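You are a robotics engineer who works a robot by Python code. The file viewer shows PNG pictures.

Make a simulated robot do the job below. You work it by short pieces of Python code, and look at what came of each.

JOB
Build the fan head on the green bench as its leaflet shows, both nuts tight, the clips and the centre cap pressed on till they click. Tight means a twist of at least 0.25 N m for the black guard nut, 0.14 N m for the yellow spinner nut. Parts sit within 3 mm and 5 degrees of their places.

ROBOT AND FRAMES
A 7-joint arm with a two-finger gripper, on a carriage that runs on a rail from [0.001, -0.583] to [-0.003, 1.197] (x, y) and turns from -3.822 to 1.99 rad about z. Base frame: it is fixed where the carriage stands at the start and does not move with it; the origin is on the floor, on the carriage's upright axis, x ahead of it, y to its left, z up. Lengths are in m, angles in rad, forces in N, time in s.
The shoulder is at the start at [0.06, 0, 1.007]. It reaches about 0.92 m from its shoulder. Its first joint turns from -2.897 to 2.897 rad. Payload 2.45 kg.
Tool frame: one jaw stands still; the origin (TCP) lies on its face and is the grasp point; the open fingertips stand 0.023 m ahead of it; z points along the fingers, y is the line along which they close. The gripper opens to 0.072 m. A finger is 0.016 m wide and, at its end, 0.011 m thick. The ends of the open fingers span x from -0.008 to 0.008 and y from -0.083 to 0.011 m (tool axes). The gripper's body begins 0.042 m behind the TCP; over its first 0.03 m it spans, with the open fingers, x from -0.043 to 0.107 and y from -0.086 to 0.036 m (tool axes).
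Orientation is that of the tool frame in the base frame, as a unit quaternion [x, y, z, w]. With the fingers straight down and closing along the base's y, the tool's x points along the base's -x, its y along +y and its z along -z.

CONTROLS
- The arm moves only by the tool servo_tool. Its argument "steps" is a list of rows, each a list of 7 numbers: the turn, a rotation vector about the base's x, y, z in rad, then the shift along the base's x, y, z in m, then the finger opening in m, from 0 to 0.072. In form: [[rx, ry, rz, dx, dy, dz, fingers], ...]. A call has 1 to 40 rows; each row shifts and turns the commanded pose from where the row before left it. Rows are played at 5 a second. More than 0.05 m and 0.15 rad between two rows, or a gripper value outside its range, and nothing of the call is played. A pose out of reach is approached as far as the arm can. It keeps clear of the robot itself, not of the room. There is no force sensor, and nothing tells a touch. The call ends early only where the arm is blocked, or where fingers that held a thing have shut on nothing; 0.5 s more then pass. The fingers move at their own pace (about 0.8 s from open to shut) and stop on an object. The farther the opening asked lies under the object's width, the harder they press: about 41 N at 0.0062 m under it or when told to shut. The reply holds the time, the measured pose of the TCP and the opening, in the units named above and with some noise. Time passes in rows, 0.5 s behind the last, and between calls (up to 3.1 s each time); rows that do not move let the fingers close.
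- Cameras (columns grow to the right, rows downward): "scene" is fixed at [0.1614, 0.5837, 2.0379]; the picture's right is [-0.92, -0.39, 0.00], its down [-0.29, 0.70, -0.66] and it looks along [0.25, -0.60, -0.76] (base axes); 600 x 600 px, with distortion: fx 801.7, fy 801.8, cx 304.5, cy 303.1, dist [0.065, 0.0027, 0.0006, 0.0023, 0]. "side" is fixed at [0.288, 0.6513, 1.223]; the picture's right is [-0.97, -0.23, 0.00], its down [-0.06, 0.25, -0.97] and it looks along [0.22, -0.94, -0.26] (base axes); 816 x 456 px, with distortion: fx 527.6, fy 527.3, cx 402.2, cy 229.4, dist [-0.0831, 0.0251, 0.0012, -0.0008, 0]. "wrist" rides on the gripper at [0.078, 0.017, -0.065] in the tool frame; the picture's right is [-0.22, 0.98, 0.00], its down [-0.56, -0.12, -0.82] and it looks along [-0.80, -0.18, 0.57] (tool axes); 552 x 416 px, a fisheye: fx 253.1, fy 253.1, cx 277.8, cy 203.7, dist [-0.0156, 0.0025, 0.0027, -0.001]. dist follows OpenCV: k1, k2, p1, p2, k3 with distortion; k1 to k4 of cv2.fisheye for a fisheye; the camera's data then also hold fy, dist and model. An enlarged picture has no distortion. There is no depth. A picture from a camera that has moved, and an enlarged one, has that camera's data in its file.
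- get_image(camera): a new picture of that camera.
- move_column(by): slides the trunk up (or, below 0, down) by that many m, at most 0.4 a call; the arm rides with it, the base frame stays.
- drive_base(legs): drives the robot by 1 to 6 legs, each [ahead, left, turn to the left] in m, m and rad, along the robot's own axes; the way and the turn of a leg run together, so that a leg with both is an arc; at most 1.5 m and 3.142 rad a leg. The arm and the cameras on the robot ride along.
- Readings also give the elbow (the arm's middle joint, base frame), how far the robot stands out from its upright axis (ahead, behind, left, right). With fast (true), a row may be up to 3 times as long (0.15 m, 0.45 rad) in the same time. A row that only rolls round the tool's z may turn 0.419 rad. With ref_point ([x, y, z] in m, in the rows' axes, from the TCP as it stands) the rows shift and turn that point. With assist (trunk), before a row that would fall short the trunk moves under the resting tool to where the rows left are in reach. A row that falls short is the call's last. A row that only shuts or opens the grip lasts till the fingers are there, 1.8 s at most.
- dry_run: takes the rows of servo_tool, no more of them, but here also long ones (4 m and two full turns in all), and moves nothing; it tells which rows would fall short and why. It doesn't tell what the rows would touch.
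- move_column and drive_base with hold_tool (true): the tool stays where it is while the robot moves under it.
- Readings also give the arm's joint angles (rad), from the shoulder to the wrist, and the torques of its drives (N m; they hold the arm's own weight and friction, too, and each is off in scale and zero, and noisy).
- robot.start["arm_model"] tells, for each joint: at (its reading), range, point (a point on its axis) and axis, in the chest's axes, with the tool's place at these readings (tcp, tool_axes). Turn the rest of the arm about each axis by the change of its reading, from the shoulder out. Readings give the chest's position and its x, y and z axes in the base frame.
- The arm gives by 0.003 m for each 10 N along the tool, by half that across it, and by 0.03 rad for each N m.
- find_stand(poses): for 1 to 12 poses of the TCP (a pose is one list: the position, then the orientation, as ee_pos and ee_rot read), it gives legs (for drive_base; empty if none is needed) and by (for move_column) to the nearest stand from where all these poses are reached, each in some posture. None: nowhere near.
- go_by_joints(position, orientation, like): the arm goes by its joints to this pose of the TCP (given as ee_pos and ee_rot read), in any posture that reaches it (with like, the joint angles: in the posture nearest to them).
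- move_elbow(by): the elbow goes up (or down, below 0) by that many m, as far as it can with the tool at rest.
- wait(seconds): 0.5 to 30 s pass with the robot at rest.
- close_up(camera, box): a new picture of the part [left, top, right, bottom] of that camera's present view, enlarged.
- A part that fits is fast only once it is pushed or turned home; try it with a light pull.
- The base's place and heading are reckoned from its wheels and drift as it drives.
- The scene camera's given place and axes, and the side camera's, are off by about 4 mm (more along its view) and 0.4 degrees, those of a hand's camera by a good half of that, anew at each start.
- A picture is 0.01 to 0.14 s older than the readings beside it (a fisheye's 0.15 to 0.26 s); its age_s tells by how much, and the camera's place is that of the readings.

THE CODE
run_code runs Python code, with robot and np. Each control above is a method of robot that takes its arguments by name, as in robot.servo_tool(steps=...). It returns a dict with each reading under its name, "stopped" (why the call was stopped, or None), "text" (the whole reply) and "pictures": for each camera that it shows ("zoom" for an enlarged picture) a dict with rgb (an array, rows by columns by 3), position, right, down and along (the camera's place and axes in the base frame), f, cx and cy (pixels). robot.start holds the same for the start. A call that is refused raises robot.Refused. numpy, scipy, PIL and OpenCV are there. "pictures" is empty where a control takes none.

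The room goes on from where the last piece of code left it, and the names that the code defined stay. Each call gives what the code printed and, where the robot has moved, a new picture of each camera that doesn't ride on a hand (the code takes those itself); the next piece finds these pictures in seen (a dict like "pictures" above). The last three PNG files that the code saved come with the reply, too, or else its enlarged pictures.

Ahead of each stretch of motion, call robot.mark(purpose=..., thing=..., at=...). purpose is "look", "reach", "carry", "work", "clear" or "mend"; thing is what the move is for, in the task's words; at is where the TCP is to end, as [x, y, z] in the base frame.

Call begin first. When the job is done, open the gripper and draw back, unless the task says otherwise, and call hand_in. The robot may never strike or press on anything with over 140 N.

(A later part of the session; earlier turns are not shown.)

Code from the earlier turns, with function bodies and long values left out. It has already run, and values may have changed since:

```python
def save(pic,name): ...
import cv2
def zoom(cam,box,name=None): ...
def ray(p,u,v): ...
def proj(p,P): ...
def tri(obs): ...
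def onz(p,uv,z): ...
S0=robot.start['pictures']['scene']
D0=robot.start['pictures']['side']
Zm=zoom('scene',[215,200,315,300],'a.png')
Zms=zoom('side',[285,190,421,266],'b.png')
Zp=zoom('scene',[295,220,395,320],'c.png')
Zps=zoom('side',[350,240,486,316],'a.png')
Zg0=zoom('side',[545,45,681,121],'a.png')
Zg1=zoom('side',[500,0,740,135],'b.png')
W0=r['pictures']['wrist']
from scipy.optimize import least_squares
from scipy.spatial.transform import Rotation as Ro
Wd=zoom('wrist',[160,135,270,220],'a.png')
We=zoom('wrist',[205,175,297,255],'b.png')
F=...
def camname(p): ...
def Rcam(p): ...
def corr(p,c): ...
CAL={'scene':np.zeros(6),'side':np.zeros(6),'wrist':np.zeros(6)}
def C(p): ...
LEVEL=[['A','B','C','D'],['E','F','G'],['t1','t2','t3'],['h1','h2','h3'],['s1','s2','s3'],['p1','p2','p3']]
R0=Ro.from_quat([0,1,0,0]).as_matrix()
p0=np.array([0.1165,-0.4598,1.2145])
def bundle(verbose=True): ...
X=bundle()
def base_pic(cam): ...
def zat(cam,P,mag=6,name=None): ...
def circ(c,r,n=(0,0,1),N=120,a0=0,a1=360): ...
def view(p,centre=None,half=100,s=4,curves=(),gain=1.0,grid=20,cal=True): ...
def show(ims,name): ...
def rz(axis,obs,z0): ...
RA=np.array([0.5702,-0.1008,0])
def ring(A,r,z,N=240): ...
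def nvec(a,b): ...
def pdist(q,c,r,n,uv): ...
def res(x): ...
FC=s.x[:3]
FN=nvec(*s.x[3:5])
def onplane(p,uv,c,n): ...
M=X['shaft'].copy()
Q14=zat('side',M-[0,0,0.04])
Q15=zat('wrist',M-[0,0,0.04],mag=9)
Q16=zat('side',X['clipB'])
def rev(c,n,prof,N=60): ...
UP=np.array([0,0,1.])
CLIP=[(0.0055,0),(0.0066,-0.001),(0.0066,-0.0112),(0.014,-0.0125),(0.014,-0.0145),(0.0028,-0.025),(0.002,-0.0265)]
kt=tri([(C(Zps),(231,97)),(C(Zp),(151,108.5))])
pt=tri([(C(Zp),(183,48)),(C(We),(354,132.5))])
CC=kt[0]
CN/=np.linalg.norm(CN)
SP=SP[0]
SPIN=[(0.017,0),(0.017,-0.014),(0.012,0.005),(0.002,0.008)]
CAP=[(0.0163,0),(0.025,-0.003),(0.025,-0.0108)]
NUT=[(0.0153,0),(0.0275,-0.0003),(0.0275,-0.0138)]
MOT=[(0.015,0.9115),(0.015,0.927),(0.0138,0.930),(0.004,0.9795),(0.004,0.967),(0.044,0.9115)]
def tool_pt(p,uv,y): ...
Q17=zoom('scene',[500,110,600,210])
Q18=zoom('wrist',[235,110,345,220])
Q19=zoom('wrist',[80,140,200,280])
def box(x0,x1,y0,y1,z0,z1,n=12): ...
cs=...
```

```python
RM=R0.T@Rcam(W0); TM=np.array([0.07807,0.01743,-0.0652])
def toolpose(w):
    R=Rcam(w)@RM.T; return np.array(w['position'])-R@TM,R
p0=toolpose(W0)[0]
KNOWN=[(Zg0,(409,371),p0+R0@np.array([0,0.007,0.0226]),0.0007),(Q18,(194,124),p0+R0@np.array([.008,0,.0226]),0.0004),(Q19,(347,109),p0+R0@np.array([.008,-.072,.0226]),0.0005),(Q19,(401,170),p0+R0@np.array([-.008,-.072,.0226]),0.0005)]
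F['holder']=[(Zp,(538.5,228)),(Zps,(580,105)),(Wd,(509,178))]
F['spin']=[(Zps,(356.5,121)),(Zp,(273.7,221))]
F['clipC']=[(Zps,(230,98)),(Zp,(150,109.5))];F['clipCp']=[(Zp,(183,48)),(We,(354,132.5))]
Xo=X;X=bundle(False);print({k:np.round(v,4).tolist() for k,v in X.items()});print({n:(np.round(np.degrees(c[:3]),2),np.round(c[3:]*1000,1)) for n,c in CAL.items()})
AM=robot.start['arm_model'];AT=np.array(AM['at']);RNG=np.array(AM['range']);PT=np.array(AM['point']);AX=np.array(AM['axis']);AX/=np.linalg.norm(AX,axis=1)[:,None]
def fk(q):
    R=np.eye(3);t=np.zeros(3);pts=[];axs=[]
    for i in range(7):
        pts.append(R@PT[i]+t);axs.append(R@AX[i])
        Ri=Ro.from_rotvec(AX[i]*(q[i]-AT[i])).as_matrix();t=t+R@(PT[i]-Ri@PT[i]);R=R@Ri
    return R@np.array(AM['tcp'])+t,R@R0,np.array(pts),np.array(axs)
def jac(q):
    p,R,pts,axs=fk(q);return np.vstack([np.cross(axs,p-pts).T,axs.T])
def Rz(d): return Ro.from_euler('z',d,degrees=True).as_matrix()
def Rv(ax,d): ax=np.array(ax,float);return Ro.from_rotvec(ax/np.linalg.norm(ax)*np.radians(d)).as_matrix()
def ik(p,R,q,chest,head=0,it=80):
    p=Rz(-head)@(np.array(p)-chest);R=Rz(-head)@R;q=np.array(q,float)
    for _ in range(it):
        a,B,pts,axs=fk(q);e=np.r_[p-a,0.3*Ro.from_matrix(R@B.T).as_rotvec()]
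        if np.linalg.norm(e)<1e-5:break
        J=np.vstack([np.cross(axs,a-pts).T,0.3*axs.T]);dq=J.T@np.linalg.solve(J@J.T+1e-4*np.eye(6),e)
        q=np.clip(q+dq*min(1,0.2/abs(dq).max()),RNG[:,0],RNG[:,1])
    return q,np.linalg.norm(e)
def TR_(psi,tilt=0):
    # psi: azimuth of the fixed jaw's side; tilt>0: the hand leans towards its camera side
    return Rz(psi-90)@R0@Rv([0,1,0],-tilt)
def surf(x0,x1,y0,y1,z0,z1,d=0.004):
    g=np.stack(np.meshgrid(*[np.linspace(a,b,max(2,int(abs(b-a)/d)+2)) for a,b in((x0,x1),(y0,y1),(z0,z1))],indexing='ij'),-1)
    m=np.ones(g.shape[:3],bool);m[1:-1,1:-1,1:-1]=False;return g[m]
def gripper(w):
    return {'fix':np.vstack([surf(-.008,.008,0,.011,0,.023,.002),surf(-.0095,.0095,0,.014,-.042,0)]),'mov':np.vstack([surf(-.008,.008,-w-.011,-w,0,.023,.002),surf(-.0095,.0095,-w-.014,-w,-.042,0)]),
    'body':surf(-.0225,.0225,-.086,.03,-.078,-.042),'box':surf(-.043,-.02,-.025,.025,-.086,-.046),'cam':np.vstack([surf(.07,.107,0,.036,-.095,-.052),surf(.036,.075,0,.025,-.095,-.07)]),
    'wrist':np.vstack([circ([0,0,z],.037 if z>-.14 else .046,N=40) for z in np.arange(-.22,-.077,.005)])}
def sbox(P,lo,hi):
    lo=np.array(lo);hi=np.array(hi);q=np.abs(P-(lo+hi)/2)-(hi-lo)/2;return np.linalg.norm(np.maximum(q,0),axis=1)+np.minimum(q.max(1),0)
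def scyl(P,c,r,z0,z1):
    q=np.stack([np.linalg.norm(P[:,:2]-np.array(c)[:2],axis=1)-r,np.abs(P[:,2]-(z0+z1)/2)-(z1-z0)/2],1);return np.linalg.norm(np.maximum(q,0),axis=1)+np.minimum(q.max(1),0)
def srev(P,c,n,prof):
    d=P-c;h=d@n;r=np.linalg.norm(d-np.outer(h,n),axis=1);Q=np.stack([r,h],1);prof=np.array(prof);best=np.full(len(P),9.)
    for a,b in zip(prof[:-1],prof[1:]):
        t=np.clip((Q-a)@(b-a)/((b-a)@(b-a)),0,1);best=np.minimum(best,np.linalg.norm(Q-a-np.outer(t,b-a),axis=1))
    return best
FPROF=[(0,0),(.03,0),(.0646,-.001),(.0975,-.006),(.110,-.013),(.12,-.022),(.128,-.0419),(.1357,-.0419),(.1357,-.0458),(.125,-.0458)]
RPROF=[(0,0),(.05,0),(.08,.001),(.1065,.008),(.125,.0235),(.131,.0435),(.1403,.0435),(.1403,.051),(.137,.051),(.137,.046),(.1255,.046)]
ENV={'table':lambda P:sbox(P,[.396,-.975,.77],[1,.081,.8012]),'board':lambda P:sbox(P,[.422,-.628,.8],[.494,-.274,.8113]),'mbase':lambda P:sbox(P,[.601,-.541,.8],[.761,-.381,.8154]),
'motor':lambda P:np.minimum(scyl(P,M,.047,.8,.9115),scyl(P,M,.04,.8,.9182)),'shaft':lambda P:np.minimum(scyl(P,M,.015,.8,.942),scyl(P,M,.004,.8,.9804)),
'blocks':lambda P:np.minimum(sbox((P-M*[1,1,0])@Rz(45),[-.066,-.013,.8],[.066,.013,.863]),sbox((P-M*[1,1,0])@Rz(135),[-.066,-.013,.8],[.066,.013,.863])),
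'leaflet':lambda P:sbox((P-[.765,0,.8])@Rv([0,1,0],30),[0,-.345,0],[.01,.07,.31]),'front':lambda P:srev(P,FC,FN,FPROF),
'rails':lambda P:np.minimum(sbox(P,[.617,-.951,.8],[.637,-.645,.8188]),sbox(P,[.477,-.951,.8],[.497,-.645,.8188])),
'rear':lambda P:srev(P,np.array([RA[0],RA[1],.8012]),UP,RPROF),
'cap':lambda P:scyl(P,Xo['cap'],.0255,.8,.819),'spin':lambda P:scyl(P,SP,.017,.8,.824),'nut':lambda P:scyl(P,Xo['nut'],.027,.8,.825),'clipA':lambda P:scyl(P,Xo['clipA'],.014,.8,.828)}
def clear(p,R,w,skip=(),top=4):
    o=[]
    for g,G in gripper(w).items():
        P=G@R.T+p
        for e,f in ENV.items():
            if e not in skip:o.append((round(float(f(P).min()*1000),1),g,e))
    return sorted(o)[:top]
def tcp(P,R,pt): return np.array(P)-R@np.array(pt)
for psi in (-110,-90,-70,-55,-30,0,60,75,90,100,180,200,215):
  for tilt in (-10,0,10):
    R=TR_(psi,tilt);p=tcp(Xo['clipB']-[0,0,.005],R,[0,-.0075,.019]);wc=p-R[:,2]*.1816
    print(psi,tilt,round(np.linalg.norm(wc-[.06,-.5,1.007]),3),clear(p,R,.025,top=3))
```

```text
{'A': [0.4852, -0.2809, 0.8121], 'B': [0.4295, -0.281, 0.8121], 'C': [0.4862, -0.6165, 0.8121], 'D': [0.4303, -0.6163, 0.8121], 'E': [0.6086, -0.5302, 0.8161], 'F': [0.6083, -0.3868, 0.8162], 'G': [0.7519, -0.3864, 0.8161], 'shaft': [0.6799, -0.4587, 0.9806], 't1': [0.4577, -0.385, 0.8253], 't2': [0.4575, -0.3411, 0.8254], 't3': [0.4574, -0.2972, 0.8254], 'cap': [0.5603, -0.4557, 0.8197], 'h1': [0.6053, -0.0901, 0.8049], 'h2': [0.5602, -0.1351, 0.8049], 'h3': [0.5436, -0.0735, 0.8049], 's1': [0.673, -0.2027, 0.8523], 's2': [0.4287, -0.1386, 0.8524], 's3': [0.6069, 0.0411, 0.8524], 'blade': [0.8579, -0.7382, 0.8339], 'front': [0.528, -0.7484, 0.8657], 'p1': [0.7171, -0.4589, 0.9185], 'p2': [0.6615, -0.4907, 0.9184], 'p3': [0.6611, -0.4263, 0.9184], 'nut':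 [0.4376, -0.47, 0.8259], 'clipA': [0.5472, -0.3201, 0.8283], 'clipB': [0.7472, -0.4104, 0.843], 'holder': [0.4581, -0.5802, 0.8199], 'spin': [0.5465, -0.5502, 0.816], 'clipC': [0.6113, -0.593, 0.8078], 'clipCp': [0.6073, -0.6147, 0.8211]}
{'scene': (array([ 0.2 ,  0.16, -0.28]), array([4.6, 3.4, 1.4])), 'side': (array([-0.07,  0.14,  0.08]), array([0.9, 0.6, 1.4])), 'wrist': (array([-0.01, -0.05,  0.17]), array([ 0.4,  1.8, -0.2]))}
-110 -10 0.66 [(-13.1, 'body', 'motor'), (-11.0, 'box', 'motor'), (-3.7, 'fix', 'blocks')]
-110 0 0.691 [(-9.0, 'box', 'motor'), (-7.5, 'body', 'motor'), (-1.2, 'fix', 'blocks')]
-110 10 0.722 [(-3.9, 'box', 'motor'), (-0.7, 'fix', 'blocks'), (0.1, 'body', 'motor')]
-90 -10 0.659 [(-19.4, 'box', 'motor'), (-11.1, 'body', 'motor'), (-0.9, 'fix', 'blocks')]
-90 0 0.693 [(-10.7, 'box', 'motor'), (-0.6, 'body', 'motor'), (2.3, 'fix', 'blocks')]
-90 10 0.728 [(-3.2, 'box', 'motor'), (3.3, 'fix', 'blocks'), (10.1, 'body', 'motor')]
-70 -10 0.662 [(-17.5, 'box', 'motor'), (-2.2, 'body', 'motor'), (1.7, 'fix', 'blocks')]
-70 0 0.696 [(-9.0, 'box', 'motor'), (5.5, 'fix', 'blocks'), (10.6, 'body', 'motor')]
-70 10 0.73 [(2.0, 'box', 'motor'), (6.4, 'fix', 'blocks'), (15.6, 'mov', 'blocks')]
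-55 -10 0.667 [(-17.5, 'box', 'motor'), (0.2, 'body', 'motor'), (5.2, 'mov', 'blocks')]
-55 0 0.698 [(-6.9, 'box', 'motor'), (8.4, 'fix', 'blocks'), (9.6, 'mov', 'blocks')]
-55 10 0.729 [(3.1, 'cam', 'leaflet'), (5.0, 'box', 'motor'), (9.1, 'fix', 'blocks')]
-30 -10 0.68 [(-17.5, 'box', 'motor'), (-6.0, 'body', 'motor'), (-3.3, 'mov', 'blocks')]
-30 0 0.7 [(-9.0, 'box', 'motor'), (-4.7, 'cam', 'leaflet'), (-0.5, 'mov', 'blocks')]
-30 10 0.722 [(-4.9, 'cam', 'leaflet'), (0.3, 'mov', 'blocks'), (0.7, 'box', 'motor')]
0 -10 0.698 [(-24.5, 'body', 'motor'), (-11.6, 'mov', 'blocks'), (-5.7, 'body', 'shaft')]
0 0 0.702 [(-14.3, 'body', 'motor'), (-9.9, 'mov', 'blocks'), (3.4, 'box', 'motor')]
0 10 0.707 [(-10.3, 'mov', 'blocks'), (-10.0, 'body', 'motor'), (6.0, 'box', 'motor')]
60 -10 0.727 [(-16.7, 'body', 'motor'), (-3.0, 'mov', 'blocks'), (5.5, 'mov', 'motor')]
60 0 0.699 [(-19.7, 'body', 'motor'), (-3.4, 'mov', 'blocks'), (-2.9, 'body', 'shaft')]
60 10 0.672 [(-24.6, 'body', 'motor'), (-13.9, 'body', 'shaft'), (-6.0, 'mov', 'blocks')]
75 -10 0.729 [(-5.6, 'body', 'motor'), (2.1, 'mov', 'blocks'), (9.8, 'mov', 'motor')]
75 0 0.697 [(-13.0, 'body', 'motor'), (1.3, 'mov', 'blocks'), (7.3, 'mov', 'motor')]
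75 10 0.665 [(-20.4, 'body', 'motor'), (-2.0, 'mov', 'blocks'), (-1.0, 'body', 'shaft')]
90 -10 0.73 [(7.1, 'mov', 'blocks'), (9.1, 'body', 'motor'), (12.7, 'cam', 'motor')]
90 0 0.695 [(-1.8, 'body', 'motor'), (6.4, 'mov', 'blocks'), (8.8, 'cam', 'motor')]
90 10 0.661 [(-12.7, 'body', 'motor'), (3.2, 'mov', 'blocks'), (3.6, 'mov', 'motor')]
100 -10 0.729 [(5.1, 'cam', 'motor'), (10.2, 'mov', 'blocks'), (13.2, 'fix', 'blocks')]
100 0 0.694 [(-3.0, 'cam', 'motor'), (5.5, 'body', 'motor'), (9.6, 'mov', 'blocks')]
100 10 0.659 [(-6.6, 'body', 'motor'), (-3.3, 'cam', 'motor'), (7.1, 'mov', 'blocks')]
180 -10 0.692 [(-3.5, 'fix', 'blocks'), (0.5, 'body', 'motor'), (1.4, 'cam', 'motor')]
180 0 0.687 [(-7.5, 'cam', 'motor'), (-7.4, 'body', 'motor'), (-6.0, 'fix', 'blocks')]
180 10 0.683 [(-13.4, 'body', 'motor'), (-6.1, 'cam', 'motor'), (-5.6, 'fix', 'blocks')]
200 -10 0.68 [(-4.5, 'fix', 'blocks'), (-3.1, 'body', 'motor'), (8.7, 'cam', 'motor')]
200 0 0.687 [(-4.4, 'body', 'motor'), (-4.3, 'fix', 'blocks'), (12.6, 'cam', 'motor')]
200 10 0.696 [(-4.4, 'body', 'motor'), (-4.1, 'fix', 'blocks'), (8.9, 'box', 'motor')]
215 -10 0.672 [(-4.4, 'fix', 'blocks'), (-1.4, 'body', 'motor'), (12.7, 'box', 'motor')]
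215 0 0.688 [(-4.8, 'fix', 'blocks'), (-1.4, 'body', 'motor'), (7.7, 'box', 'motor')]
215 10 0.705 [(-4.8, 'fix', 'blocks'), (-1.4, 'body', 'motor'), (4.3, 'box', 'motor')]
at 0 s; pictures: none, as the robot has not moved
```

```python
CN=X['clipC']-X['clipCp'];CN/=np.linalg.norm(CN);print(CN,np.degrees(np.arcsin(CN[2])),np.degrees(np.arctan2(CN[1],CN[0])))
KC=np.array([0.6119,-0.596,0.807])-CN*0.005
for al in (15,20,25,30,35,40):
    R=TR_(169,-al);p=tcp(KC,R,[0.004,-.0075,.019]);print(al,np.round(R[:,2],2),clear(p,R,.022,top=6))
qs=np.array(robot.start['joint angles']);ch=np.array([0,-0.45,1.007])
for al in (20,25,30,35):
  for az in (0,20,35):
    R=TR_(90+az,120-al);p=tcp(Xo['t3']+[0,0,.0095],R,[0.004,-.0067,.019]);q=qs.copy();q[0]=-.6;q[6]=-.3
    print(al,az,np.round(R[:,2],2),clear(p,R,.022,top=4),[np.round(v,2) for v in ik(p,R,q,ch)])
```

```text
[ 0.15212199  0.84307682 -0.51582979] -31.052935741359622 79.77179257653358
15 [-0.05 -0.25 -0.97] [(1.4, 'fix', 'table'), (1.4, 'mov', 'table'), (24.3, 'box', 'blocks'), (30.3, 'fix', 'front'), (34.0, 'box', 'motor'), (35.1, 'mov', 'rails')]
20 [-0.07 -0.34 -0.94] [(0.5, 'fix', 'table'), (0.5, 'mov', 'table'), (17.5, 'box', 'blocks'), (26.9, 'box', 'motor'), (30.0, 'fix', 'front'), (31.6, 'wrist', 'motor')]
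25 [-0.08 -0.41 -0.91] [(-0.3, 'fix', 'table'), (-0.3, 'mov', 'table'), (10.3, 'box', 'blocks'), (20.4, 'box', 'motor'), (20.9, 'wrist', 'motor'), (24.9, 'wrist', 'blocks')]
30 [-0.1  -0.49 -0.87] [(-1.1, 'fix', 'table'), (-1.1, 'mov', 'table'), (3.3, 'box', 'blocks'), (10.1, 'wrist', 'motor'), (14.4, 'wrist', 'shaft'), (14.6, 'box', 'motor')]
35 [-0.11 -0.56 -0.82] [(-2.2, 'box', 'blocks'), (-1.8, 'fix', 'table'), (-1.8, 'mov', 'table'), (-1.4, 'wrist', 'motor'), (4.1, 'wrist', 'shaft'), (7.7, 'wrist', 'blocks')]
40 [-0.12 -0.63 -0.77] [(-10.1, 'wrist', 'motor'), (-7.2, 'box', 'blocks'), (-3.1, 'wrist', 'shaft'), (-2.4, 'fix', 'table'), (-2.4, 'mov', 'table'), (0.1, 'wrist', 'blocks')]
20 0 [0.98 0.   0.17] [(3.5, 'body', 'table'), (10.8, 'fix', 'board'), (10.8, 'mov', 'board'), (13.2, 'cam', 'table')] [array([-1.07,  1.33, -0.37,  2.46, -2.86,  2.25,  3.  ]), np.float64(0.03)]
20 20 [0.93 0.34 0.17] [(-5.3, 'body', 'board'), (-2.0, 'body', 'table'), (8.6, 'mov', 'board'), (10.8, 'fix', 'board')] [array([-1.13,  1.54, -0.62,  2.52,  1.9 , -2.65,  2.18]), np.float64(0.0)]
20 35 [0.81 0.56 0.17] [(-5.4, 'body', 'board'), (-2.1, 'body', 'table'), (2.4, 'wrist', 'table'), (6.8, 'mov', 'board')] [array([ 0.15,  1.33,  0.3 ,  2.5 ,  0.47, -2.86,  0.59]), np.float64(0.0)]
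25 0 [1.   0.   0.09] [(8.5, 'cam', 'table'), (8.9, 'body', 'table'), (14.1, 'fix', 'board'), (14.1, 'mov', 'board')] [array([-1.06,  1.27, -0.36,  2.5 , -2.86,  2.17,  3.  ]), np.float64(0.04)]
25 20 [0.94 0.34 0.09] [(-1.2, 'body', 'board'), (6.1, 'body', 'table'), (8.0, 'cam', 'table'), (13.0, 'mov', 'board')] [array([-1.07,  1.46, -0.59,  2.56,  1.8 , -2.71,  2.13]), np.float64(0.0)]
25 35 [0.82 0.57 0.09] [(-3.7, 'body', 'board'), (6.0, 'body', 'table'), (6.8, 'wrist', 'table'), (7.8, 'cam', 'table')] [array([ 0.11,  1.28,  0.27,  2.54,  0.45, -2.73,  0.54]), np.float64(0.0)]
30 0 [ 1.  0. -0.] [(9.5, 'cam', 'table'), (14.4, 'body', 'table'), (17.3, 'fix', 'board'), (17.3, 'mov', 'board')] [array([-1.04,  1.21, -0.35,  2.53, -2.86,  2.08,  3.  ]), np.float64(0.05)]
30 20 [ 0.94  0.34 -0.  ] [(4.3, 'body', 'board'), (7.6, 'cam', 'table'), (14.4, 'body', 'table'), (17.3, 'fix', 'board')] [array([-0.98,  1.36, -0.54,  2.57,  1.67, -2.74,  2.  ]), np.float64(0.01)]
30 35 [ 0.82  0.57 -0.  ] [(1.9, 'cam', 'table'), (4.3, 'body', 'board'), (12.9, 'wrist', 'table'), (14.4, 'body', 'table')] [array([ 0.09,  1.22,  0.26,  2.57,  0.39, -2.56,  0.46]), np.float64(0.0)]
35 0 [ 1.    0.   -0.09] [(14.8, 'cam', 'table'), (18.5, 'fix', 'board'), (18.5, 'mov', 'board'), (19.8, 'body', 'table')] [array([-1.02,  1.15, -0.34,  2.56, -2.86,  1.99,  3.  ]), np.float64(0.06)]
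35 20 [ 0.94  0.34 -0.09] [(9.7, 'body', 'board'), (12.5, 'cam', 'table'), (18.5, 'fix', 'board'), (18.5, 'mov', 'board')] [array([-0.88,  1.25, -0.46,  2.57,  1.45, -2.66,  1.75]), np.float64(0.03)]
35 35 [ 0.82  0.57 -0.09] [(4.8, 'cam', 'table'), (9.7, 'body', 'board'), (18.5, 'fix', 'board'), (18.5, 'mov', 'board')] [array([ 0.08,  1.16,  0.26,  2.57,  0.34, -2.4 ,  0.39]), np.float64(0.02)]
at 0 s; pictures: none, as the robot has not moved
```

```python
from scipy.spatial.transform import Slerp
from scipy.ndimage import gaussian_filter1d
ST={'p':p0.copy(),'R':R0.copy(),'w':0.072,'r':robot.start}
LOG=[]
def plan(wps,v=0.03,om=0.13,blend=0.8,start=None,ease=True):
    # wps: list of (p,R,w[,v]); flowing path through them
    P=[np.array(ST['p'] if start is None else start[0])];Rs=[ST['R'] if start is None else start[1]];Wd_=[ST['w']];T=[0.]
    for wp in wps:
        p,R,w=wp[:3];vv=wp[3] if len(wp)>3 else v
        R=Rs[-1] if R is None else R;w=Wd_[-1] if w is None else w;p=np.array(p,float)
        T.append(T[-1]+max(np.linalg.norm(p-P[-1])/vv,Ro.from_matrix(R@Rs[-1].T).magnitude()/om,0.5));P.append(p);Rs.append(R);Wd_.append(w)
    T=np.array(T);k=20;pad=2.5*blend if ease else 0
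    n=int(np.ceil(T[-1]+2*pad-1e-9));tt=np.linspace(-pad,T[-1]+pad,n*k+1);tc=np.clip(tt,0,T[-1])
    PP=np.stack([np.interp(tc,T,np.array(P)[:,i]) for i in range(3)],1);Q=Slerp(T,Ro.from_matrix(np.array(Rs)))(tc).as_quat()
    for i in range(1,len(Q)):
        if Q[i]@Q[i-1]<0:Q[i]*=-1
    if ease: PP=gaussian_filter1d(PP,blend*k,axis=0,mode='nearest',truncate=2.4);Q=gaussian_filter1d(Q,blend*k,axis=0,mode='nearest',truncate=2.4)
    PP=PP[::k];Q=Q[::k];PP[0]=P[0];PP[-1]=P[-1];RR=Ro.from_quat(Q).as_matrix();RR[0]=Rs[0];RR[-1]=Rs[-1]
    ws=[Wd_[min(len(T)-1,max(1,int(np.searchsorted(T,t))))] for t in tc[::k]]
    rows=[list(map(float,np.r_[Ro.from_matrix(RR[i]@RR[i-1].T).as_rotvec(),PP[i]-PP[i-1],ws[i]])) for i in range(1,n+1)]
    return rows,PP,RR,ws
def report(r):
    ST['r']=r;Rm=Ro.from_quat(r['ee_rot']).as_matrix();LOG.append((ST['p'].copy(),ST['R'].copy(),{k:v for k,v in r.items() if k not in('pictures','text')}))
    print('t',r['time'],'stop',r['stopped'],'pos',r['ee_pos'],'err mm',np.round((np.array(r['ee_pos'])-ST['p'])*1000,1),'rot deg',np.round(np.degrees(Ro.from_matrix(Rm@ST['R'].T).as_rotvec()),2),'w',r['grip_width'],'\n  q',r['joint angles'],'tau',r['joint torques'],'chest',r['chest position'])
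def play(rows,**kw):
    for i in range(0,len(rows),40):
        ch=rows[i:i+40];r=robot.servo_tool(steps=ch,**kw)
        for a in ch: ST['R']=Ro.from_rotvec(a[:3]).as_matrix()@ST['R'];ST['p']=ST['p']+np.array(a[3:6]);ST['w']=a[6]
        report(r)
        if r['stopped']: print(r['text']);raise RuntimeError('stopped')
    return r
def go(wps,**kw): return play(plan(wps,**kw)[0])
def dry(wps,**kw):
    rows=plan(wps,**kw)[0];print(len(rows),robot.dry_run(steps=rows[:40])['text'])
def pathclear(wps,skip=(),**kw):
    _,PP,RR,ws=plan(wps,**kw);o=[(clear(p,R,w,skip,1)[0],i) for i,(p,R,w) in enumerate(zip(PP,RR,ws))];print(len(o),sorted(o)[:4])
wps=[([0.54,-0.42,1.07],TR_(92),0.024)]
dry(wps,v=0.04)
robot.mark(purpose='reach',thing='blue clip on the motor base',at=[0.54,-0.42,1.07])
r=go(wps,v=0.04);print(r['text'],list(r['pictures']))
W1=base_pic('wrist');print(toolpose(W1));show(view(W1,None,(276,208),2),'a.png')
```

```text
16 every row is in reach
t 4.0 stop None pos [0.5411, -0.4201, 1.0689] err mm [ 1.1 -0.1 -1.1] rot deg [-0.23 -0.23  0.06] w 0.0234 
  q [0.771, 0.777, 0.119, 0.974, -0.588, 1.667, -1.211] tau [0.67, -31.06, 0.87, -6.51, 0.04, -0.17, -0.05] chest [-0.0005, -0.001, 1.0071]
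time: 4.0
ee_pos: [0.5411, -0.4201, 1.0689]
ee_rot: [-0.018, 1.0, -0.002, 0.002]
grip_width: 0.0234
joint angles: [0.771, 0.777, 0.119, 0.974, -0.588, 1.667, -1.211]
joint torques: [0.67, -31.06, 0.87, -6.51, 0.04, -0.17, -0.05]
elbow: [0.2858, -0.2139, 1.2694]
joints allow a turn about the tool's z of: [5.585, -1.92]
trunk travel left (down, up): [-0.49, 0.1]
robot x, y, heading: [0.0017, -0.0009, -0.001]
stands out: [0.601, 0.228, 1.407, 0.793]
chest position: [-0.0005, -0.001, 1.0071]
chest axes: [[1.0, 0.0, 0.0], [0.0, 1.0, 0.0], [0.0, 0.0, 1.0]] []
(array([ 0.54065555, -0.41974024,  1.06825886]), array([[-0.99926939, -0.03797584,  0.00430469],
       [-0.03798197,  0.99927751, -0.00135099],
       [-0.00425028, -0.00151351, -0.99998982]]))
at 4 s; pictures: scene, side, a.png
```

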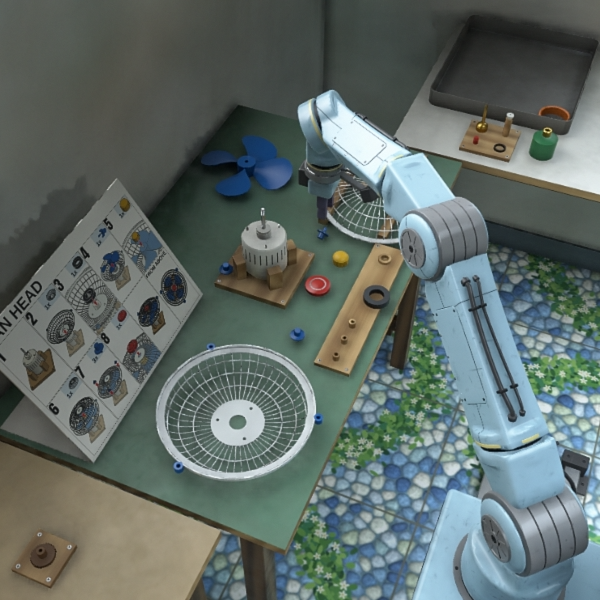

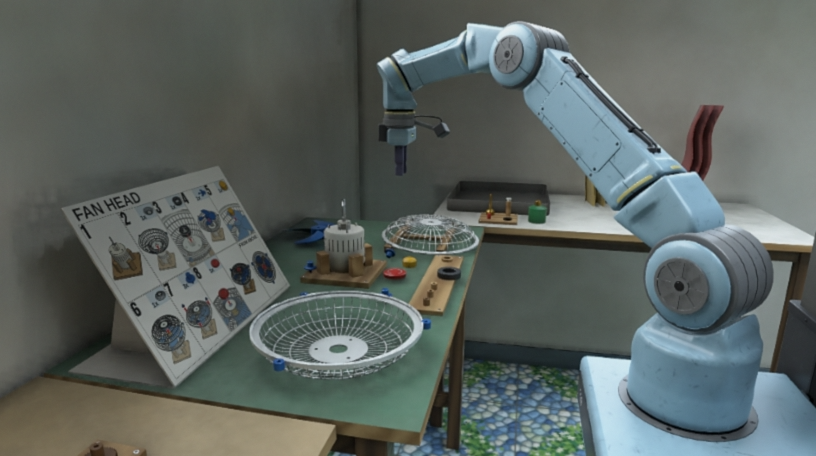

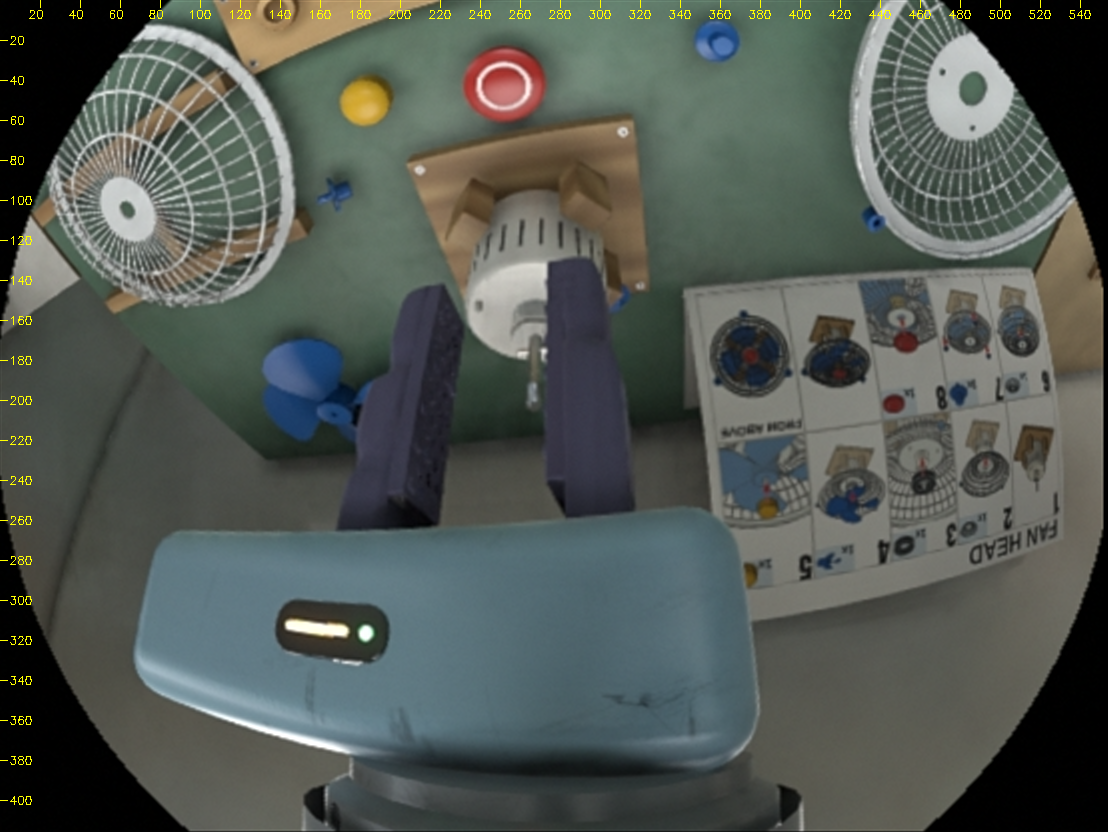

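```python
def rect(q,c,half=0.006,res=0.0001,n=UP):
    n=np.array(n);a=np.array([1.,0,0]);a=a-n*(a@n);a/=np.linalg.norm(a);b=np.cross(n,a)
    g=np.arange(-round(half/res),round(half/res)+1)*res;A,B=np.meshgrid(g,g)
    uv=proj(q,np.array(c)+A.reshape(-1,1)*a+B.reshape(-1,1)*b).reshape(len(g),len(g),2).astype(np.float32)
    return cv2.remap(q['rgb'],uv[...,0],uv[...,1],cv2.INTER_CUBIC)
HALF={'A':.005,'B':.005,'C':.005,'D':.005,'E':.005,'F':.005,'G':.005,'cap':.0185,'h1':.005,'h2':.005,'h3':.005,'s1':.005,'s2':.005,'s3':.005,'t1':.005,'t2':.005,'t3':.005,'blade':.007}
def feat(im): return cv2.GaussianBlur(im.astype(np.float32),(0,0),3)
def auto(k,cam='wrist',search=0.006,mag=9):
    b=base_pic(cam);u,v=proj(C(b),X[k])[0];h,w=b['rgb'].shape[:2]
    if not(8<u<w-8 and 6<v<h-6) or (X[k]-b['position'])@b['along']<0.5*np.linalg.norm(X[k]-b['position']): return None
    z=zat(cam,X[k],mag);ref=[(p,uv) for p,uv in F[k] if camname(p)=='scene'][0];c=onz(C(ref[0]),ref[1],X[k][2])
    T=rect(C(ref[0]),c,HALF[k]);I=rect(C(z),c,HALF[k]+search)
    m=cv2.matchTemplate(feat(I),feat(T),cv2.TM_CCOEFF_NORMED);j,i=np.unravel_index(m.argmax(),m.shape);d=(np.array([i,j])-(m.shape[0]-1)/2)*1e-4
    return z,tuple(proj(C(z),c+[d[0],d[1],0])[0]),float(m.max()),np.round(d*1000,1)
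def autoall(keys,thr=0.8,add=True,**kw):
    o={}
    for k in keys:
        try:a=auto(k,**kw)
        except robot.Refused as e: a=None
        if a:
            print(k,round(a[2],2),a[3],end=' | ')
            if a[2]>thr:
                o[k]=a[:2]
                if add:F[k].append(a[:2])
    print();return o
o=autoall(['C','E','F','G','cap','h1','h2','s1','blade'])
G1=zat('side',ST['p'],6);G2=zat('scene',ST['p'],6);V1=zat('wrist',X['shaft'],9);V2=zat('wrist',X['clipC'],9);V3=zat('wrist',X['spin'],9)
def fingers(p,R,w): return [box(-.008,.008,0,.011,0,.023)@R.T+p,box(-.008,.008,-w-.011,-w,0,.023)@R.T+p]
p1,R1=toolpose(W1);cs=fingers(p1,R1,0.0237)
show([view(G1,p1-[0,0,.01],(50,70),6,cs,gain=2,grid=10),view(G2,p1-[0,0.01,.01],(70,70),6,cs,gain=2,grid=10)],'a.png')
CN=X['clipC']-X['clipCp'];CN/=np.linalg.norm(CN)
show([view(V1,X['shaft'],(70,70),3),view(V2,X['clipC']-CN*.012,(130,130),2,rev(X['clipC'],CN,CLIP),gain=1.6),view(V3,X['spin'],(170,170),1.4,rev(X['spin'],UP,SPIN))],'b.png')
```

```text
C 0.91 [1.3 2.5] | E 0.87 [1.  1.9] | F 0.88 [0.9 0.9] | G 0.51 [0.7 1.3] | cap 0.86 [1.2 0.8] | h1 0.99 [ 0.8 -1.4] | h2 0.99 [ 1.  -1.1] | s1 0.93 [ 0.2 -0.6] | blade 0.99 [0.2 2.4] |
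at 4 s; pictures: a.png, b.png
```

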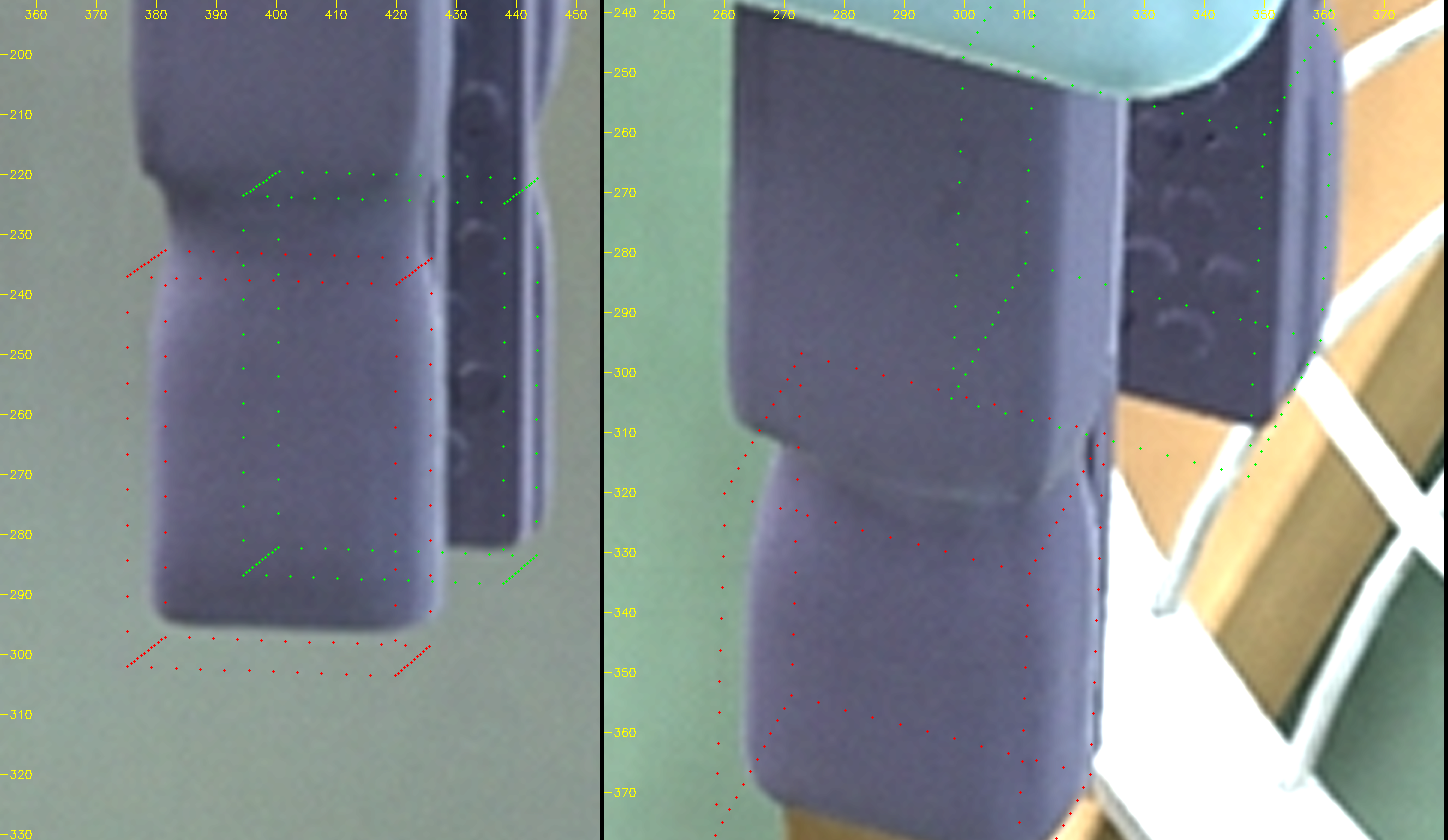

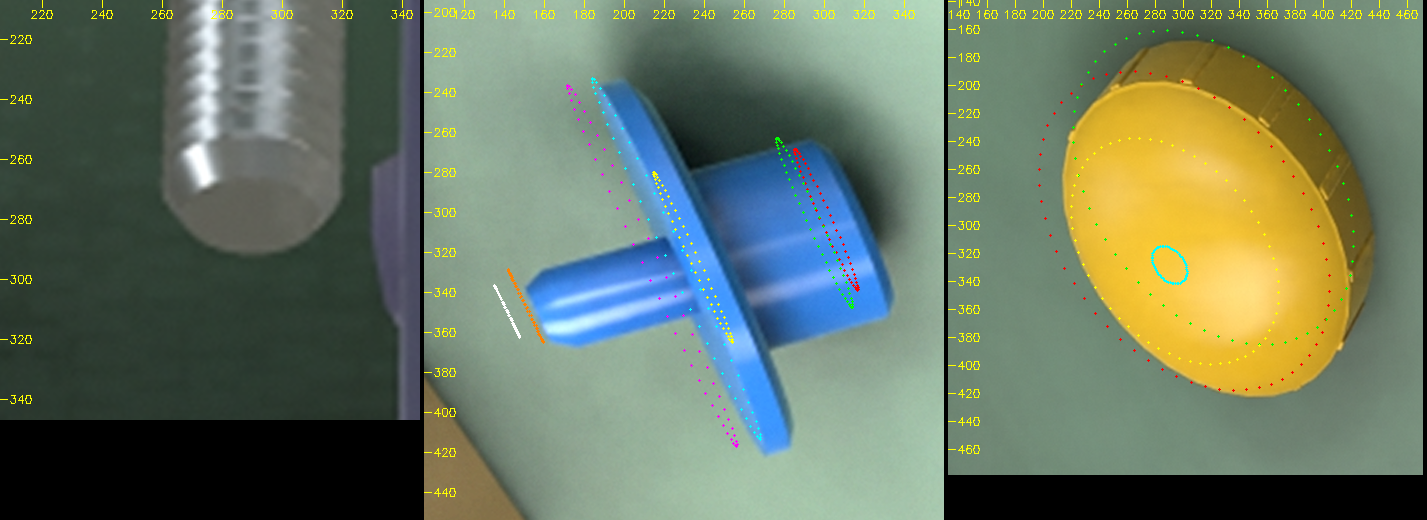

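```python
SHOT={};STAND={0:np.zeros(3)};ST['stand']=0;PIV=np.array([0.62,-0.46,0])
def key(p): return tuple(np.round(np.r_[p['position'],p['along']],4))
def reg(p):
    k=key(p)
    if k not in SHOT: SHOT[k]={'stand':ST['stand'],'d':np.zeros(6),'pose':toolpose(p)}
    return k
def r2w(p,R,s=None):
    s=STAND[ST['stand']] if s is None else s;Q=Ro.from_rotvec([0,0,s[2]]).as_matrix();return Q@(np.array(p)-PIV)+PIV+[s[0],s[1],0],Q@R
def w2r(p,R):
    s=STAND[ST['stand']];Q=Ro.from_rotvec([0,0,s[2]]).as_matrix();return Q.T@(np.array(p)-PIV-[s[0],s[1],0])+PIV,Q.T@R
def shotpose(k,d=None,s=None):
    S=SHOT[k];d=S['d'] if d is None else d;p,R=r2w(*S['pose'],STAND[S['stand']] if s is None else s);return p+d[3:],Ro.from_rotvec(d[:3]).as_matrix()@R
def C(p):
    n=camname(p)
    if n=='wrist':
        t,R=shotpose(reg(p));q=dict(p);q['position']=t+R@TM;q['right'],q['down'],q['along']=(R@RM).T;p=q
    return corr(p,CAL[n])
def now(): return shotpose(reg(base_pic('wrist')))
k0=reg(W0);k1=reg(W1)
TOOL=[(Zg0,(409,371),k0,[0,0.007,0],0.0005),(Q18,(194,124),k0,[.008,0,0],0.0002),(Q19,(347,109),k0,[.008,-.0718,0],0.0004),(Q19,(401,170),k0,[-.008,-.0718,0],0.0004),
(G1,(441.5,282.5),k1,[.008,-.0237,0],0.0002),(G2,(350.5,309.5),k1,[.008,-.0237,0],0.0003)]
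F['shaft'].append((V1,(290.5,278.5)));F['clipC'].append((V2,(317.5,309)));F['clipCp'].append((V2,(156,350)));F['spin'].append((V3,(317,310)))
def bundle(verbose=True):
    names=list(F);cn=['scene','side','wrist']
    sk=list(dict.fromkeys([reg(p) for k in names for p,uv in F[k] if camname(p)=='wrist']+[t[2] for t in TOOL]));sn=[s for s in STAND if s]
    X0=np.array([tri([(C(p),uv) for p,uv in F[k]])[0] for k in names])
    def ob(p,uv):
        n=camname(p);d=Rcam(p).T@ray(p,*uv)[1];return (reg(p) if n=='wrist' else n),d/np.linalg.norm(d)
    pre=[(i,*ob(p,uv),p['f']) for i,k in enumerate(names) for p,uv in F[k]];prt=[(*ob(p,uv),k,np.array(t),s) for p,uv,k,t,s in TOOL]
    a=19;b=a+6*len(sk);c_=b+3*len(sn);FIX={'scene':(np.array(S0['position']),Rcam(S0)),'side':(np.array(D0['position']),Rcam(D0))}
    I=np.array([o[0] for o in pre]);Dd=np.array([o[2] for o in pre]);ff=np.array([o[3] for o in pre]);ck=['scene','side']+sk;CI=np.array([ck.index(o[1]) for o in pre])
    def res(x):
        c=x[:18].reshape(3,6);sd=x[a:b].reshape(-1,6);st={0:np.zeros(3),**dict(zip(sn,x[b:c_].reshape(-1,3)))};Xs=x[c_:].reshape(-1,3)
        r=[(c/(np.array([.006,.006,.006,.004,.004,.007])*np.array([[1],[1],[.6]]))).ravel(),[(x[18]-.0227)/.0004],(sd/np.array([.0015]*3+[.0004]*3)).ravel(),x[b:c_]/.02]
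        Rc=Ro.from_rotvec(c[:,:3]).as_matrix();cam={};tp={}
        for i,n in enumerate(cn[:2]): o,R=FIX[n];cam[n]=(o+R@c[i,3:],R@Rc[i])
        for k,d in zip(sk,sd):
            t,R=tp[k]=shotpose(k,d,st[SHOT[k]['stand']]);cam[k]=(t+R@TM+R@RM@c[2,3:],R@RM@Rc[2])
        O=np.array([cam[k][0] for k in ck])[CI];RR=np.array([cam[k][1] for k in ck])[CI]
        v=np.einsum('nji,nj->ni',RR,Xs[I]-O);L=np.linalg.norm(v,axis=1);r.append(((v/L[:,None]-Dd)/np.hypot(.6/ff,.00008/L)[:,None]).ravel())
        for n,d,k,t,s in prt:
            v=cam[n][1].T@(tp[k][0]+tp[k][1]@(t+[0,0,x[18]])-cam[n][0]);r.append((v-d*np.linalg.norm(v))/s)
        for g in LEVEL:
            zs=np.array([Xs[names.index(k),2] for k in g]);r.append((zs-zs.mean())/0.00015)
        return np.concatenate(r)
    x0=np.r_[np.concatenate([CAL[n] for n in cn]),.0227,np.concatenate([SHOT[k]['d'] for k in sk]),np.ravel([STAND[s] for s in sn]),X0.ravel()]
    s=least_squares(res,x0,loss='soft_l1',x_scale=0.001,f_scale=2,max_nfev=25)
    for i,n in enumerate(cn): CAL[n]=s.x[6*i:6*i+6]
    for k,d in zip(sk,s.x[a:b].reshape(-1,6)): SHOT[k]['d']=d
    for k,d in zip(sn,s.x[b:c_].reshape(-1,3)): STAND[k]=d
    Xn=dict(zip(names,s.x[c_:].reshape(-1,3)))
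    print('cost',round(s.cost,1),'n',len(s.fun),'tipz',round(s.x[18],4),{n:(np.round(np.degrees(c[:3]),2).tolist(),np.round(c[3:]*1000,1).tolist()) for n,c in CAL.items()})
    for k in sk: print(' shot',k[:3],np.round(np.degrees(SHOT[k]['d'][:3]),2),np.round(SHOT[k]['d'][3:]*1000,1))
    print(' stands',{k:np.round(v*1000,1).tolist() for k,v in STAND.items()})
    if verbose: print({k:np.round(v,4).tolist() for k,v in Xn.items()})
    print(' worst mm',sorted([(round(float(np.linalg.norm(np.cross(Xn[k]-ray(C(p),*uv)[0],ray(C(p),*uv)[1])))*1000,2),k,camname(p)) for k in names for p,uv in F[k]])[-5:])
    return Xn
X=bundle()
robot.mark(purpose='reach',thing='blue clip on the motor base',at=[0.54,-0.42,1.07])
r=robot.drive_base(legs=[[0,-0.45,0]],hold_tool=True);print(r['text']);report(r)
ST['stand']=1;STAND[1]=np.zeros(3)
o=autoall(['C','E','F','G','cap','h1','h2','s1','blade'],search=0.012)
print(toolpose(base_pic('wrist')))
```

```text
cost 53.0 n 344 tipz 0.0227 {'scene': ([0.11, 0.08, -0.35], [5.4, 3.1, -2.7]), 'side': ([-0.1, 0.06, 0.02], [1.3, 1.9, -3.0]), 'wrist': ([0.08, 0.07, 0.13], [0.0, 1.7, -0.1])}
 shot (np.float64(0.0386), np.float64(-0.4429), np.float64(1.2799)) [-0.02 -0.03 -0.01] [ 0.1  0.1 -0.3]
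 shot (np.float64(0.4617), np.float64(-0.4052), np.float64(1.1331)) [ 0.03  0.04 -0.02] [-0.  -0.1  0.4]
 stands {0: [0.0, 0.0, 0.0]}
{'A': [0.4858, -0.2795, 0.81], 'B': [0.4299, -0.2797, 0.81], 'C': [0.4873, -0.6156, 0.81], 'D': [0.4312, -0.6158, 0.81], 'E': [0.61, -0.529, 0.814], 'F': [0.6095, -0.3855, 0.8139], 'G': [0.7535, -0.3848, 0.8139], 'shaft': [0.6815, -0.4572, 0.9793], 't1': [0.4583, -0.3839, 0.8232], 't2': [0.458, -0.3399, 0.8233], 't3': [0.4579, -0.2959, 0.8233], 'cap': [0.5616, -0.4553, 0.8172], 'h1': [0.606, -0.088, 0.8026], 'h2': [0.5609, -0.1333, 0.8026], 'h3': [0.544, -0.0714, 0.8026], 's1': [0.6743, -0.2012, 0.8499], 's2': [0.429, -0.1372, 0.8501], 's3': [0.6077, 0.0433, 0.85], 'blade': [0.8603, -0.7372, 0.8313], 'front': [0.5294, -0.7481, 0.8636], 'p1': [0.7188, -0.4576, 0.9165], 'p2': [0.6631, -0.4896, 0.9164], 'p3': [0.6626, -0.425, 0.9164], 'nut': [0.4383, -0.469, 0.8239], 'clipA': [0.548, -0.3187, 0.8261], 'clipB': [0.7489, -0.4089, 0.8407], 'holder': [0.4591, -0.5796, 0.8177], 'spin': [0.5472, -0.5485, 0.8142], 'clipC': [0.6128, -0.5914, 0.8059], 'clipCp': [0.6086, -0.6142, 0.8188]}
 worst mm [(0.72, 'cap', 'wrist'), (0.72, 'p3', 'wrist'), (1.18, 's1', 'wrist'), (1.43, 'shaft', 'wrist'), (1.79, 's3', 'wrist')]
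time: 13.7
ee_pos: [0.5393, -0.4236, 1.0684]
ee_rot: [-0.019, 1.0, -0.001, 0.002]
grip_width: 0.0234
joint angles: [0.148, 0.367, 0.281, 1.719, -0.466, 1.257, -0.216]
joint torques: [0.75, -21.39, 0.72, -5.56, -0.03, -0.02, -0.03]
elbow: [0.2412, -0.4722, 1.3727]
trunk travel left (down, up): [-0.489, 0.101]
robot x, y, heading: [0.0004, -0.4499, 0.007]
stands out: [0.59, 0.228, 1.861, 0.339]
chest position: [0.0011, -0.4549, 1.007]
chest axes: [[1.0, 0.0015, 0.0], [-0.0015, 1.0, 0.0003], [0.0, -0.0003, 1.0]]
t 13.7 stop None pos [0.5393, -0.4236, 1.0684] err mm [-0.7 -3.6 -1.6] rot deg [-0.11 -0.23  0.18] w 0.0234 
  q [0.148, 0.367, 0.281, 1.719, -0.466, 1.257, -0.216] tau [0.75, -21.39, 0.72, -5.56, -0.03, -0.02, -0.03] chest [0.0011, -0.4549, 1.007]
C 0.92 [-1. -2.] | E 0.86 [-1.  -1.9] | F 0.9 [-1.  -2.1] | G 0.5 [-1.5 -2.1] | cap 0.86 [-1.  -2.5] | h1 0.99 [-1.3 -3.3] | h2 0.99 [-1.2 -3. ] | s1 0.92 [-1.5 -2.6] | blade 0.98 [-1.7 -1.6] | 
(array([ 0.53964487, -0.42426788,  1.06883052]), array([[-0.99924302, -0.03882751,  0.00241108],
       [-0.03883423,  0.99924173, -0.00280496],
       [-0.00230034, -0.00289647, -0.99999316]]))
at 14 s; pictures: scene, side, 121_zoom.png, 124_zoom.png, 127_zoom.png
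```

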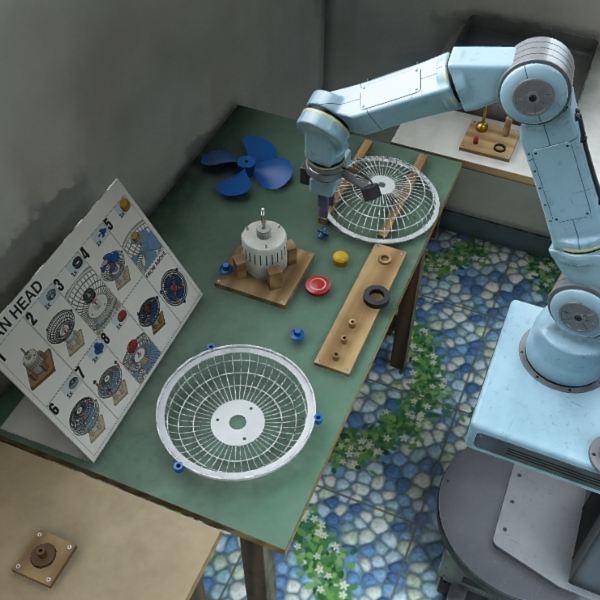

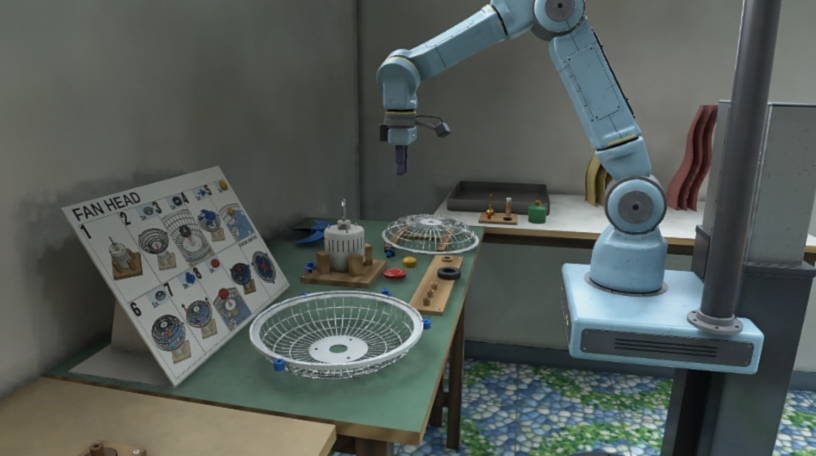

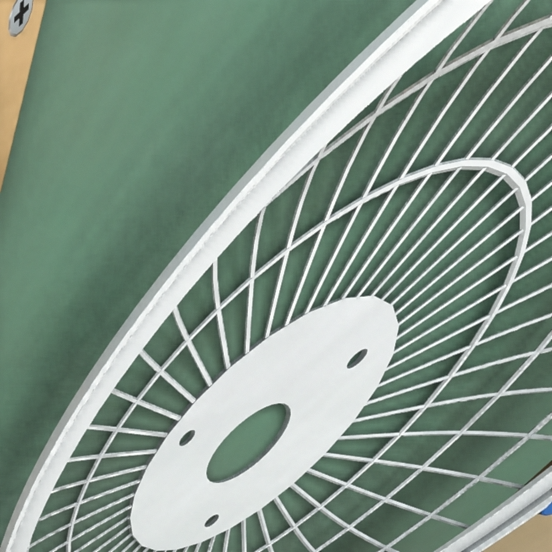

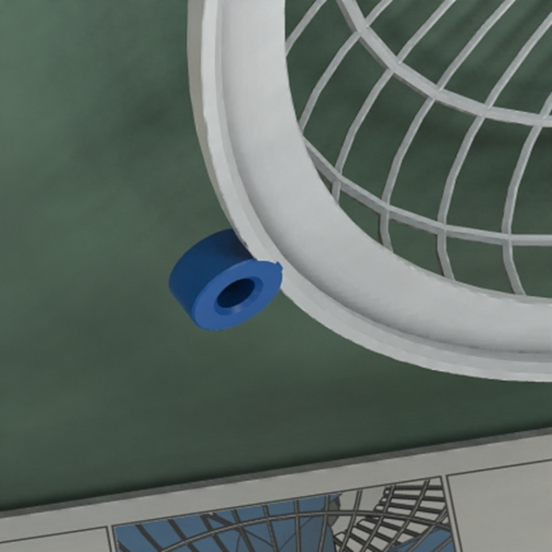

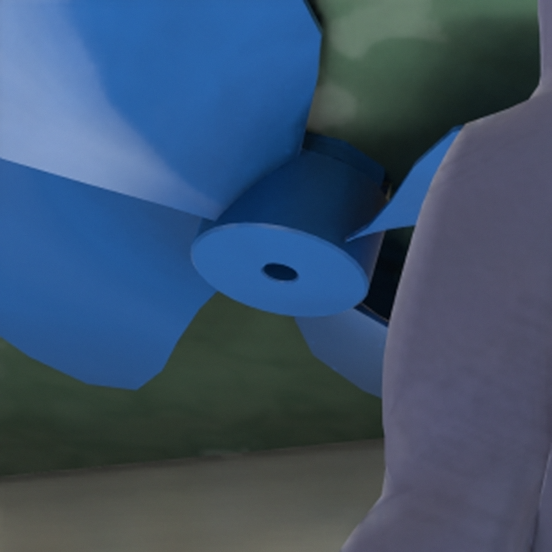

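```python
X=bundle(False)
OFF=X['shaft']-Xo['shaft'];print(OFF)
def clear(p,R,w,skip=(),top=4):
    o=[]
    for g,G in gripper(w).items():
        P=G@R.T+p-OFF
        for e,f in ENV.items():
            if e not in skip:o.append((round(float(f(P).min()*1000),1),g,e))
    return sorted(o)[:top]
def locate(keys,thr=0.8,**kw):
    o=autoall(keys,thr,add=False,**kw);k=reg(base_pic('wrist'))
    def res(d):
        SHOT[k]['d']=d;r=[d/np.array([.0012]*3+[.0005]*3)]
        for n,(z,uv) in o.items():
            a,b=ray(C(z),*uv);r.append(np.cross(X[n]-a,b)/0.0002)
        return np.concatenate(r)
    s=least_squares(res,np.zeros(6),x_scale=.001,loss='soft_l1');SHOT[k]['d']=s.x;print('shot corr',np.round(np.degrees(s.x[:3]),2),np.round(s.x[3:]*1000,1),'cost',round(s.cost,1));ST['obs']=o
    return shotpose(k)
def sync():
    # from here on ST holds the commanded pose in the measured (bench) frame
    p,R=now();print('sync',np.round((p-ST['p'])*1000,1),np.round(np.degrees(Ro.from_matrix(R@ST['R'].T).as_rotvec()),2));ST['p'],ST['R']=p,R
def report(r):
    ST['r']=r;pm,Rm=r2w(r['ee_pos'],Ro.from_quat(r['ee_rot']).as_matrix());pc,Rc=now();LOG.append((ST['p'].copy(),ST['R'].copy(),pc,Rc,{k:v for k,v in r.items() if k not in('pictures','text')}))
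    print('t',r['time'],'stop',r['stopped'],'pos',np.round(pc,4),'err mm',np.round((pm-ST['p'])*1000,1),np.round((pc-ST['p'])*1000,1),'rot',np.round(np.degrees(Ro.from_matrix(Rc@ST['R'].T).as_rotvec()),2),'w',r['grip_width'],'\n  q',r['joint angles'],'tau',r['joint torques'],'chest z',r['chest position'][2])
def play(rows,**kw):
    Q=Ro.from_rotvec([0,0,-STAND[ST['stand']][2]]).as_matrix()
    for i in range(0,len(rows),40):
        ch=rows[i:i+40];r=robot.servo_tool(steps=[list(map(float,np.r_[Q@a[:3],Q@a[3:6],a[6]])) for a in np.array(ch)],**kw)
        for a in ch: ST['R']=Ro.from_rotvec(a[:3]).as_matrix()@ST['R'];ST['p']=ST['p']+np.array(a[3:6]);ST['w']=a[6]
        report(r)
        if r['stopped']: print(r['text']);raise RuntimeError('stopped')
    return r
def grip(w,n=1): return [[0,0,0,0,0,0,w]]*n
sync()
RB=TR_(96,-7);pB=tcp(X['clipB']-[0,0,.0085],RB,[0,-.0067,.023])
pre=pB+RB@np.array([0,.003,-.018])
wps=[(pre+RB@np.array([0,0,-.075])+[-.02,.005,0],RB,.022,.035),(pre,RB,.022,.015)]
pathclear(wps);print(clear(pB,RB,.022));dry(wps+[(pB,RB,.022)])
```

```text
cost 55.0 n 377 tipz 0.0227 {'scene': ([0.11, 0.09, -0.36], [5.3, 3.2, -2.7]), 'side': ([-0.1, 0.06, 0.01], [1.4, 2.1, -3.0]), 'wrist': ([0.08, 0.08, 0.14], [0.0, 1.8, -0.2])}
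 shot (np.float64(0.0386), np.float64(-0.4429), np.float64(1.2799)) [-0.03 -0.02 -0.01] [ 0.1  0.1 -0.4]
 shot (np.float64(0.4617), np.float64(-0.4052), np.float64(1.1331)) [ 0.02  0.05 -0.01] [-0.  -0.1  0.2]
 shot (np.float64(0.4608), np.float64(-0.4097), np.float64(1.1338)) [ 0.02 -0.02  0.  ] [0.  0.  0.1]
 stands {0: [0.0, 0.0, 0.0], 1: [0.9, 2.1, 0.0]}
 worst mm [(0.72, 'h2', 'wrist'), (0.82, 'cap', 'wrist'), (1.14, 's1', 'wrist'), (1.43, 'shaft', 'wrist'), (1.8, 's3', 'wrist')]
[ 0.0009923   0.00371579 -0.00126187]
sync [ 0.5 -2.2 -1. ] [-0.14 -0.16  0.23]
17 [((6.4, 'mov', 'blocks'), 13), ((6.7, 'mov', 'blocks'), 14), ((7.4, 'mov', 'blocks'), 15), ((7.4, 'mov', 'blocks'), 16)]
[(5.2, 'cam', 'motor'), (7.5, 'mov', 'blocks'), (10.7, 'body', 'motor'), (13.8, 'fix', 'blocks')]
17 every row is in reach
at 14 s; pictures: scene, side
```

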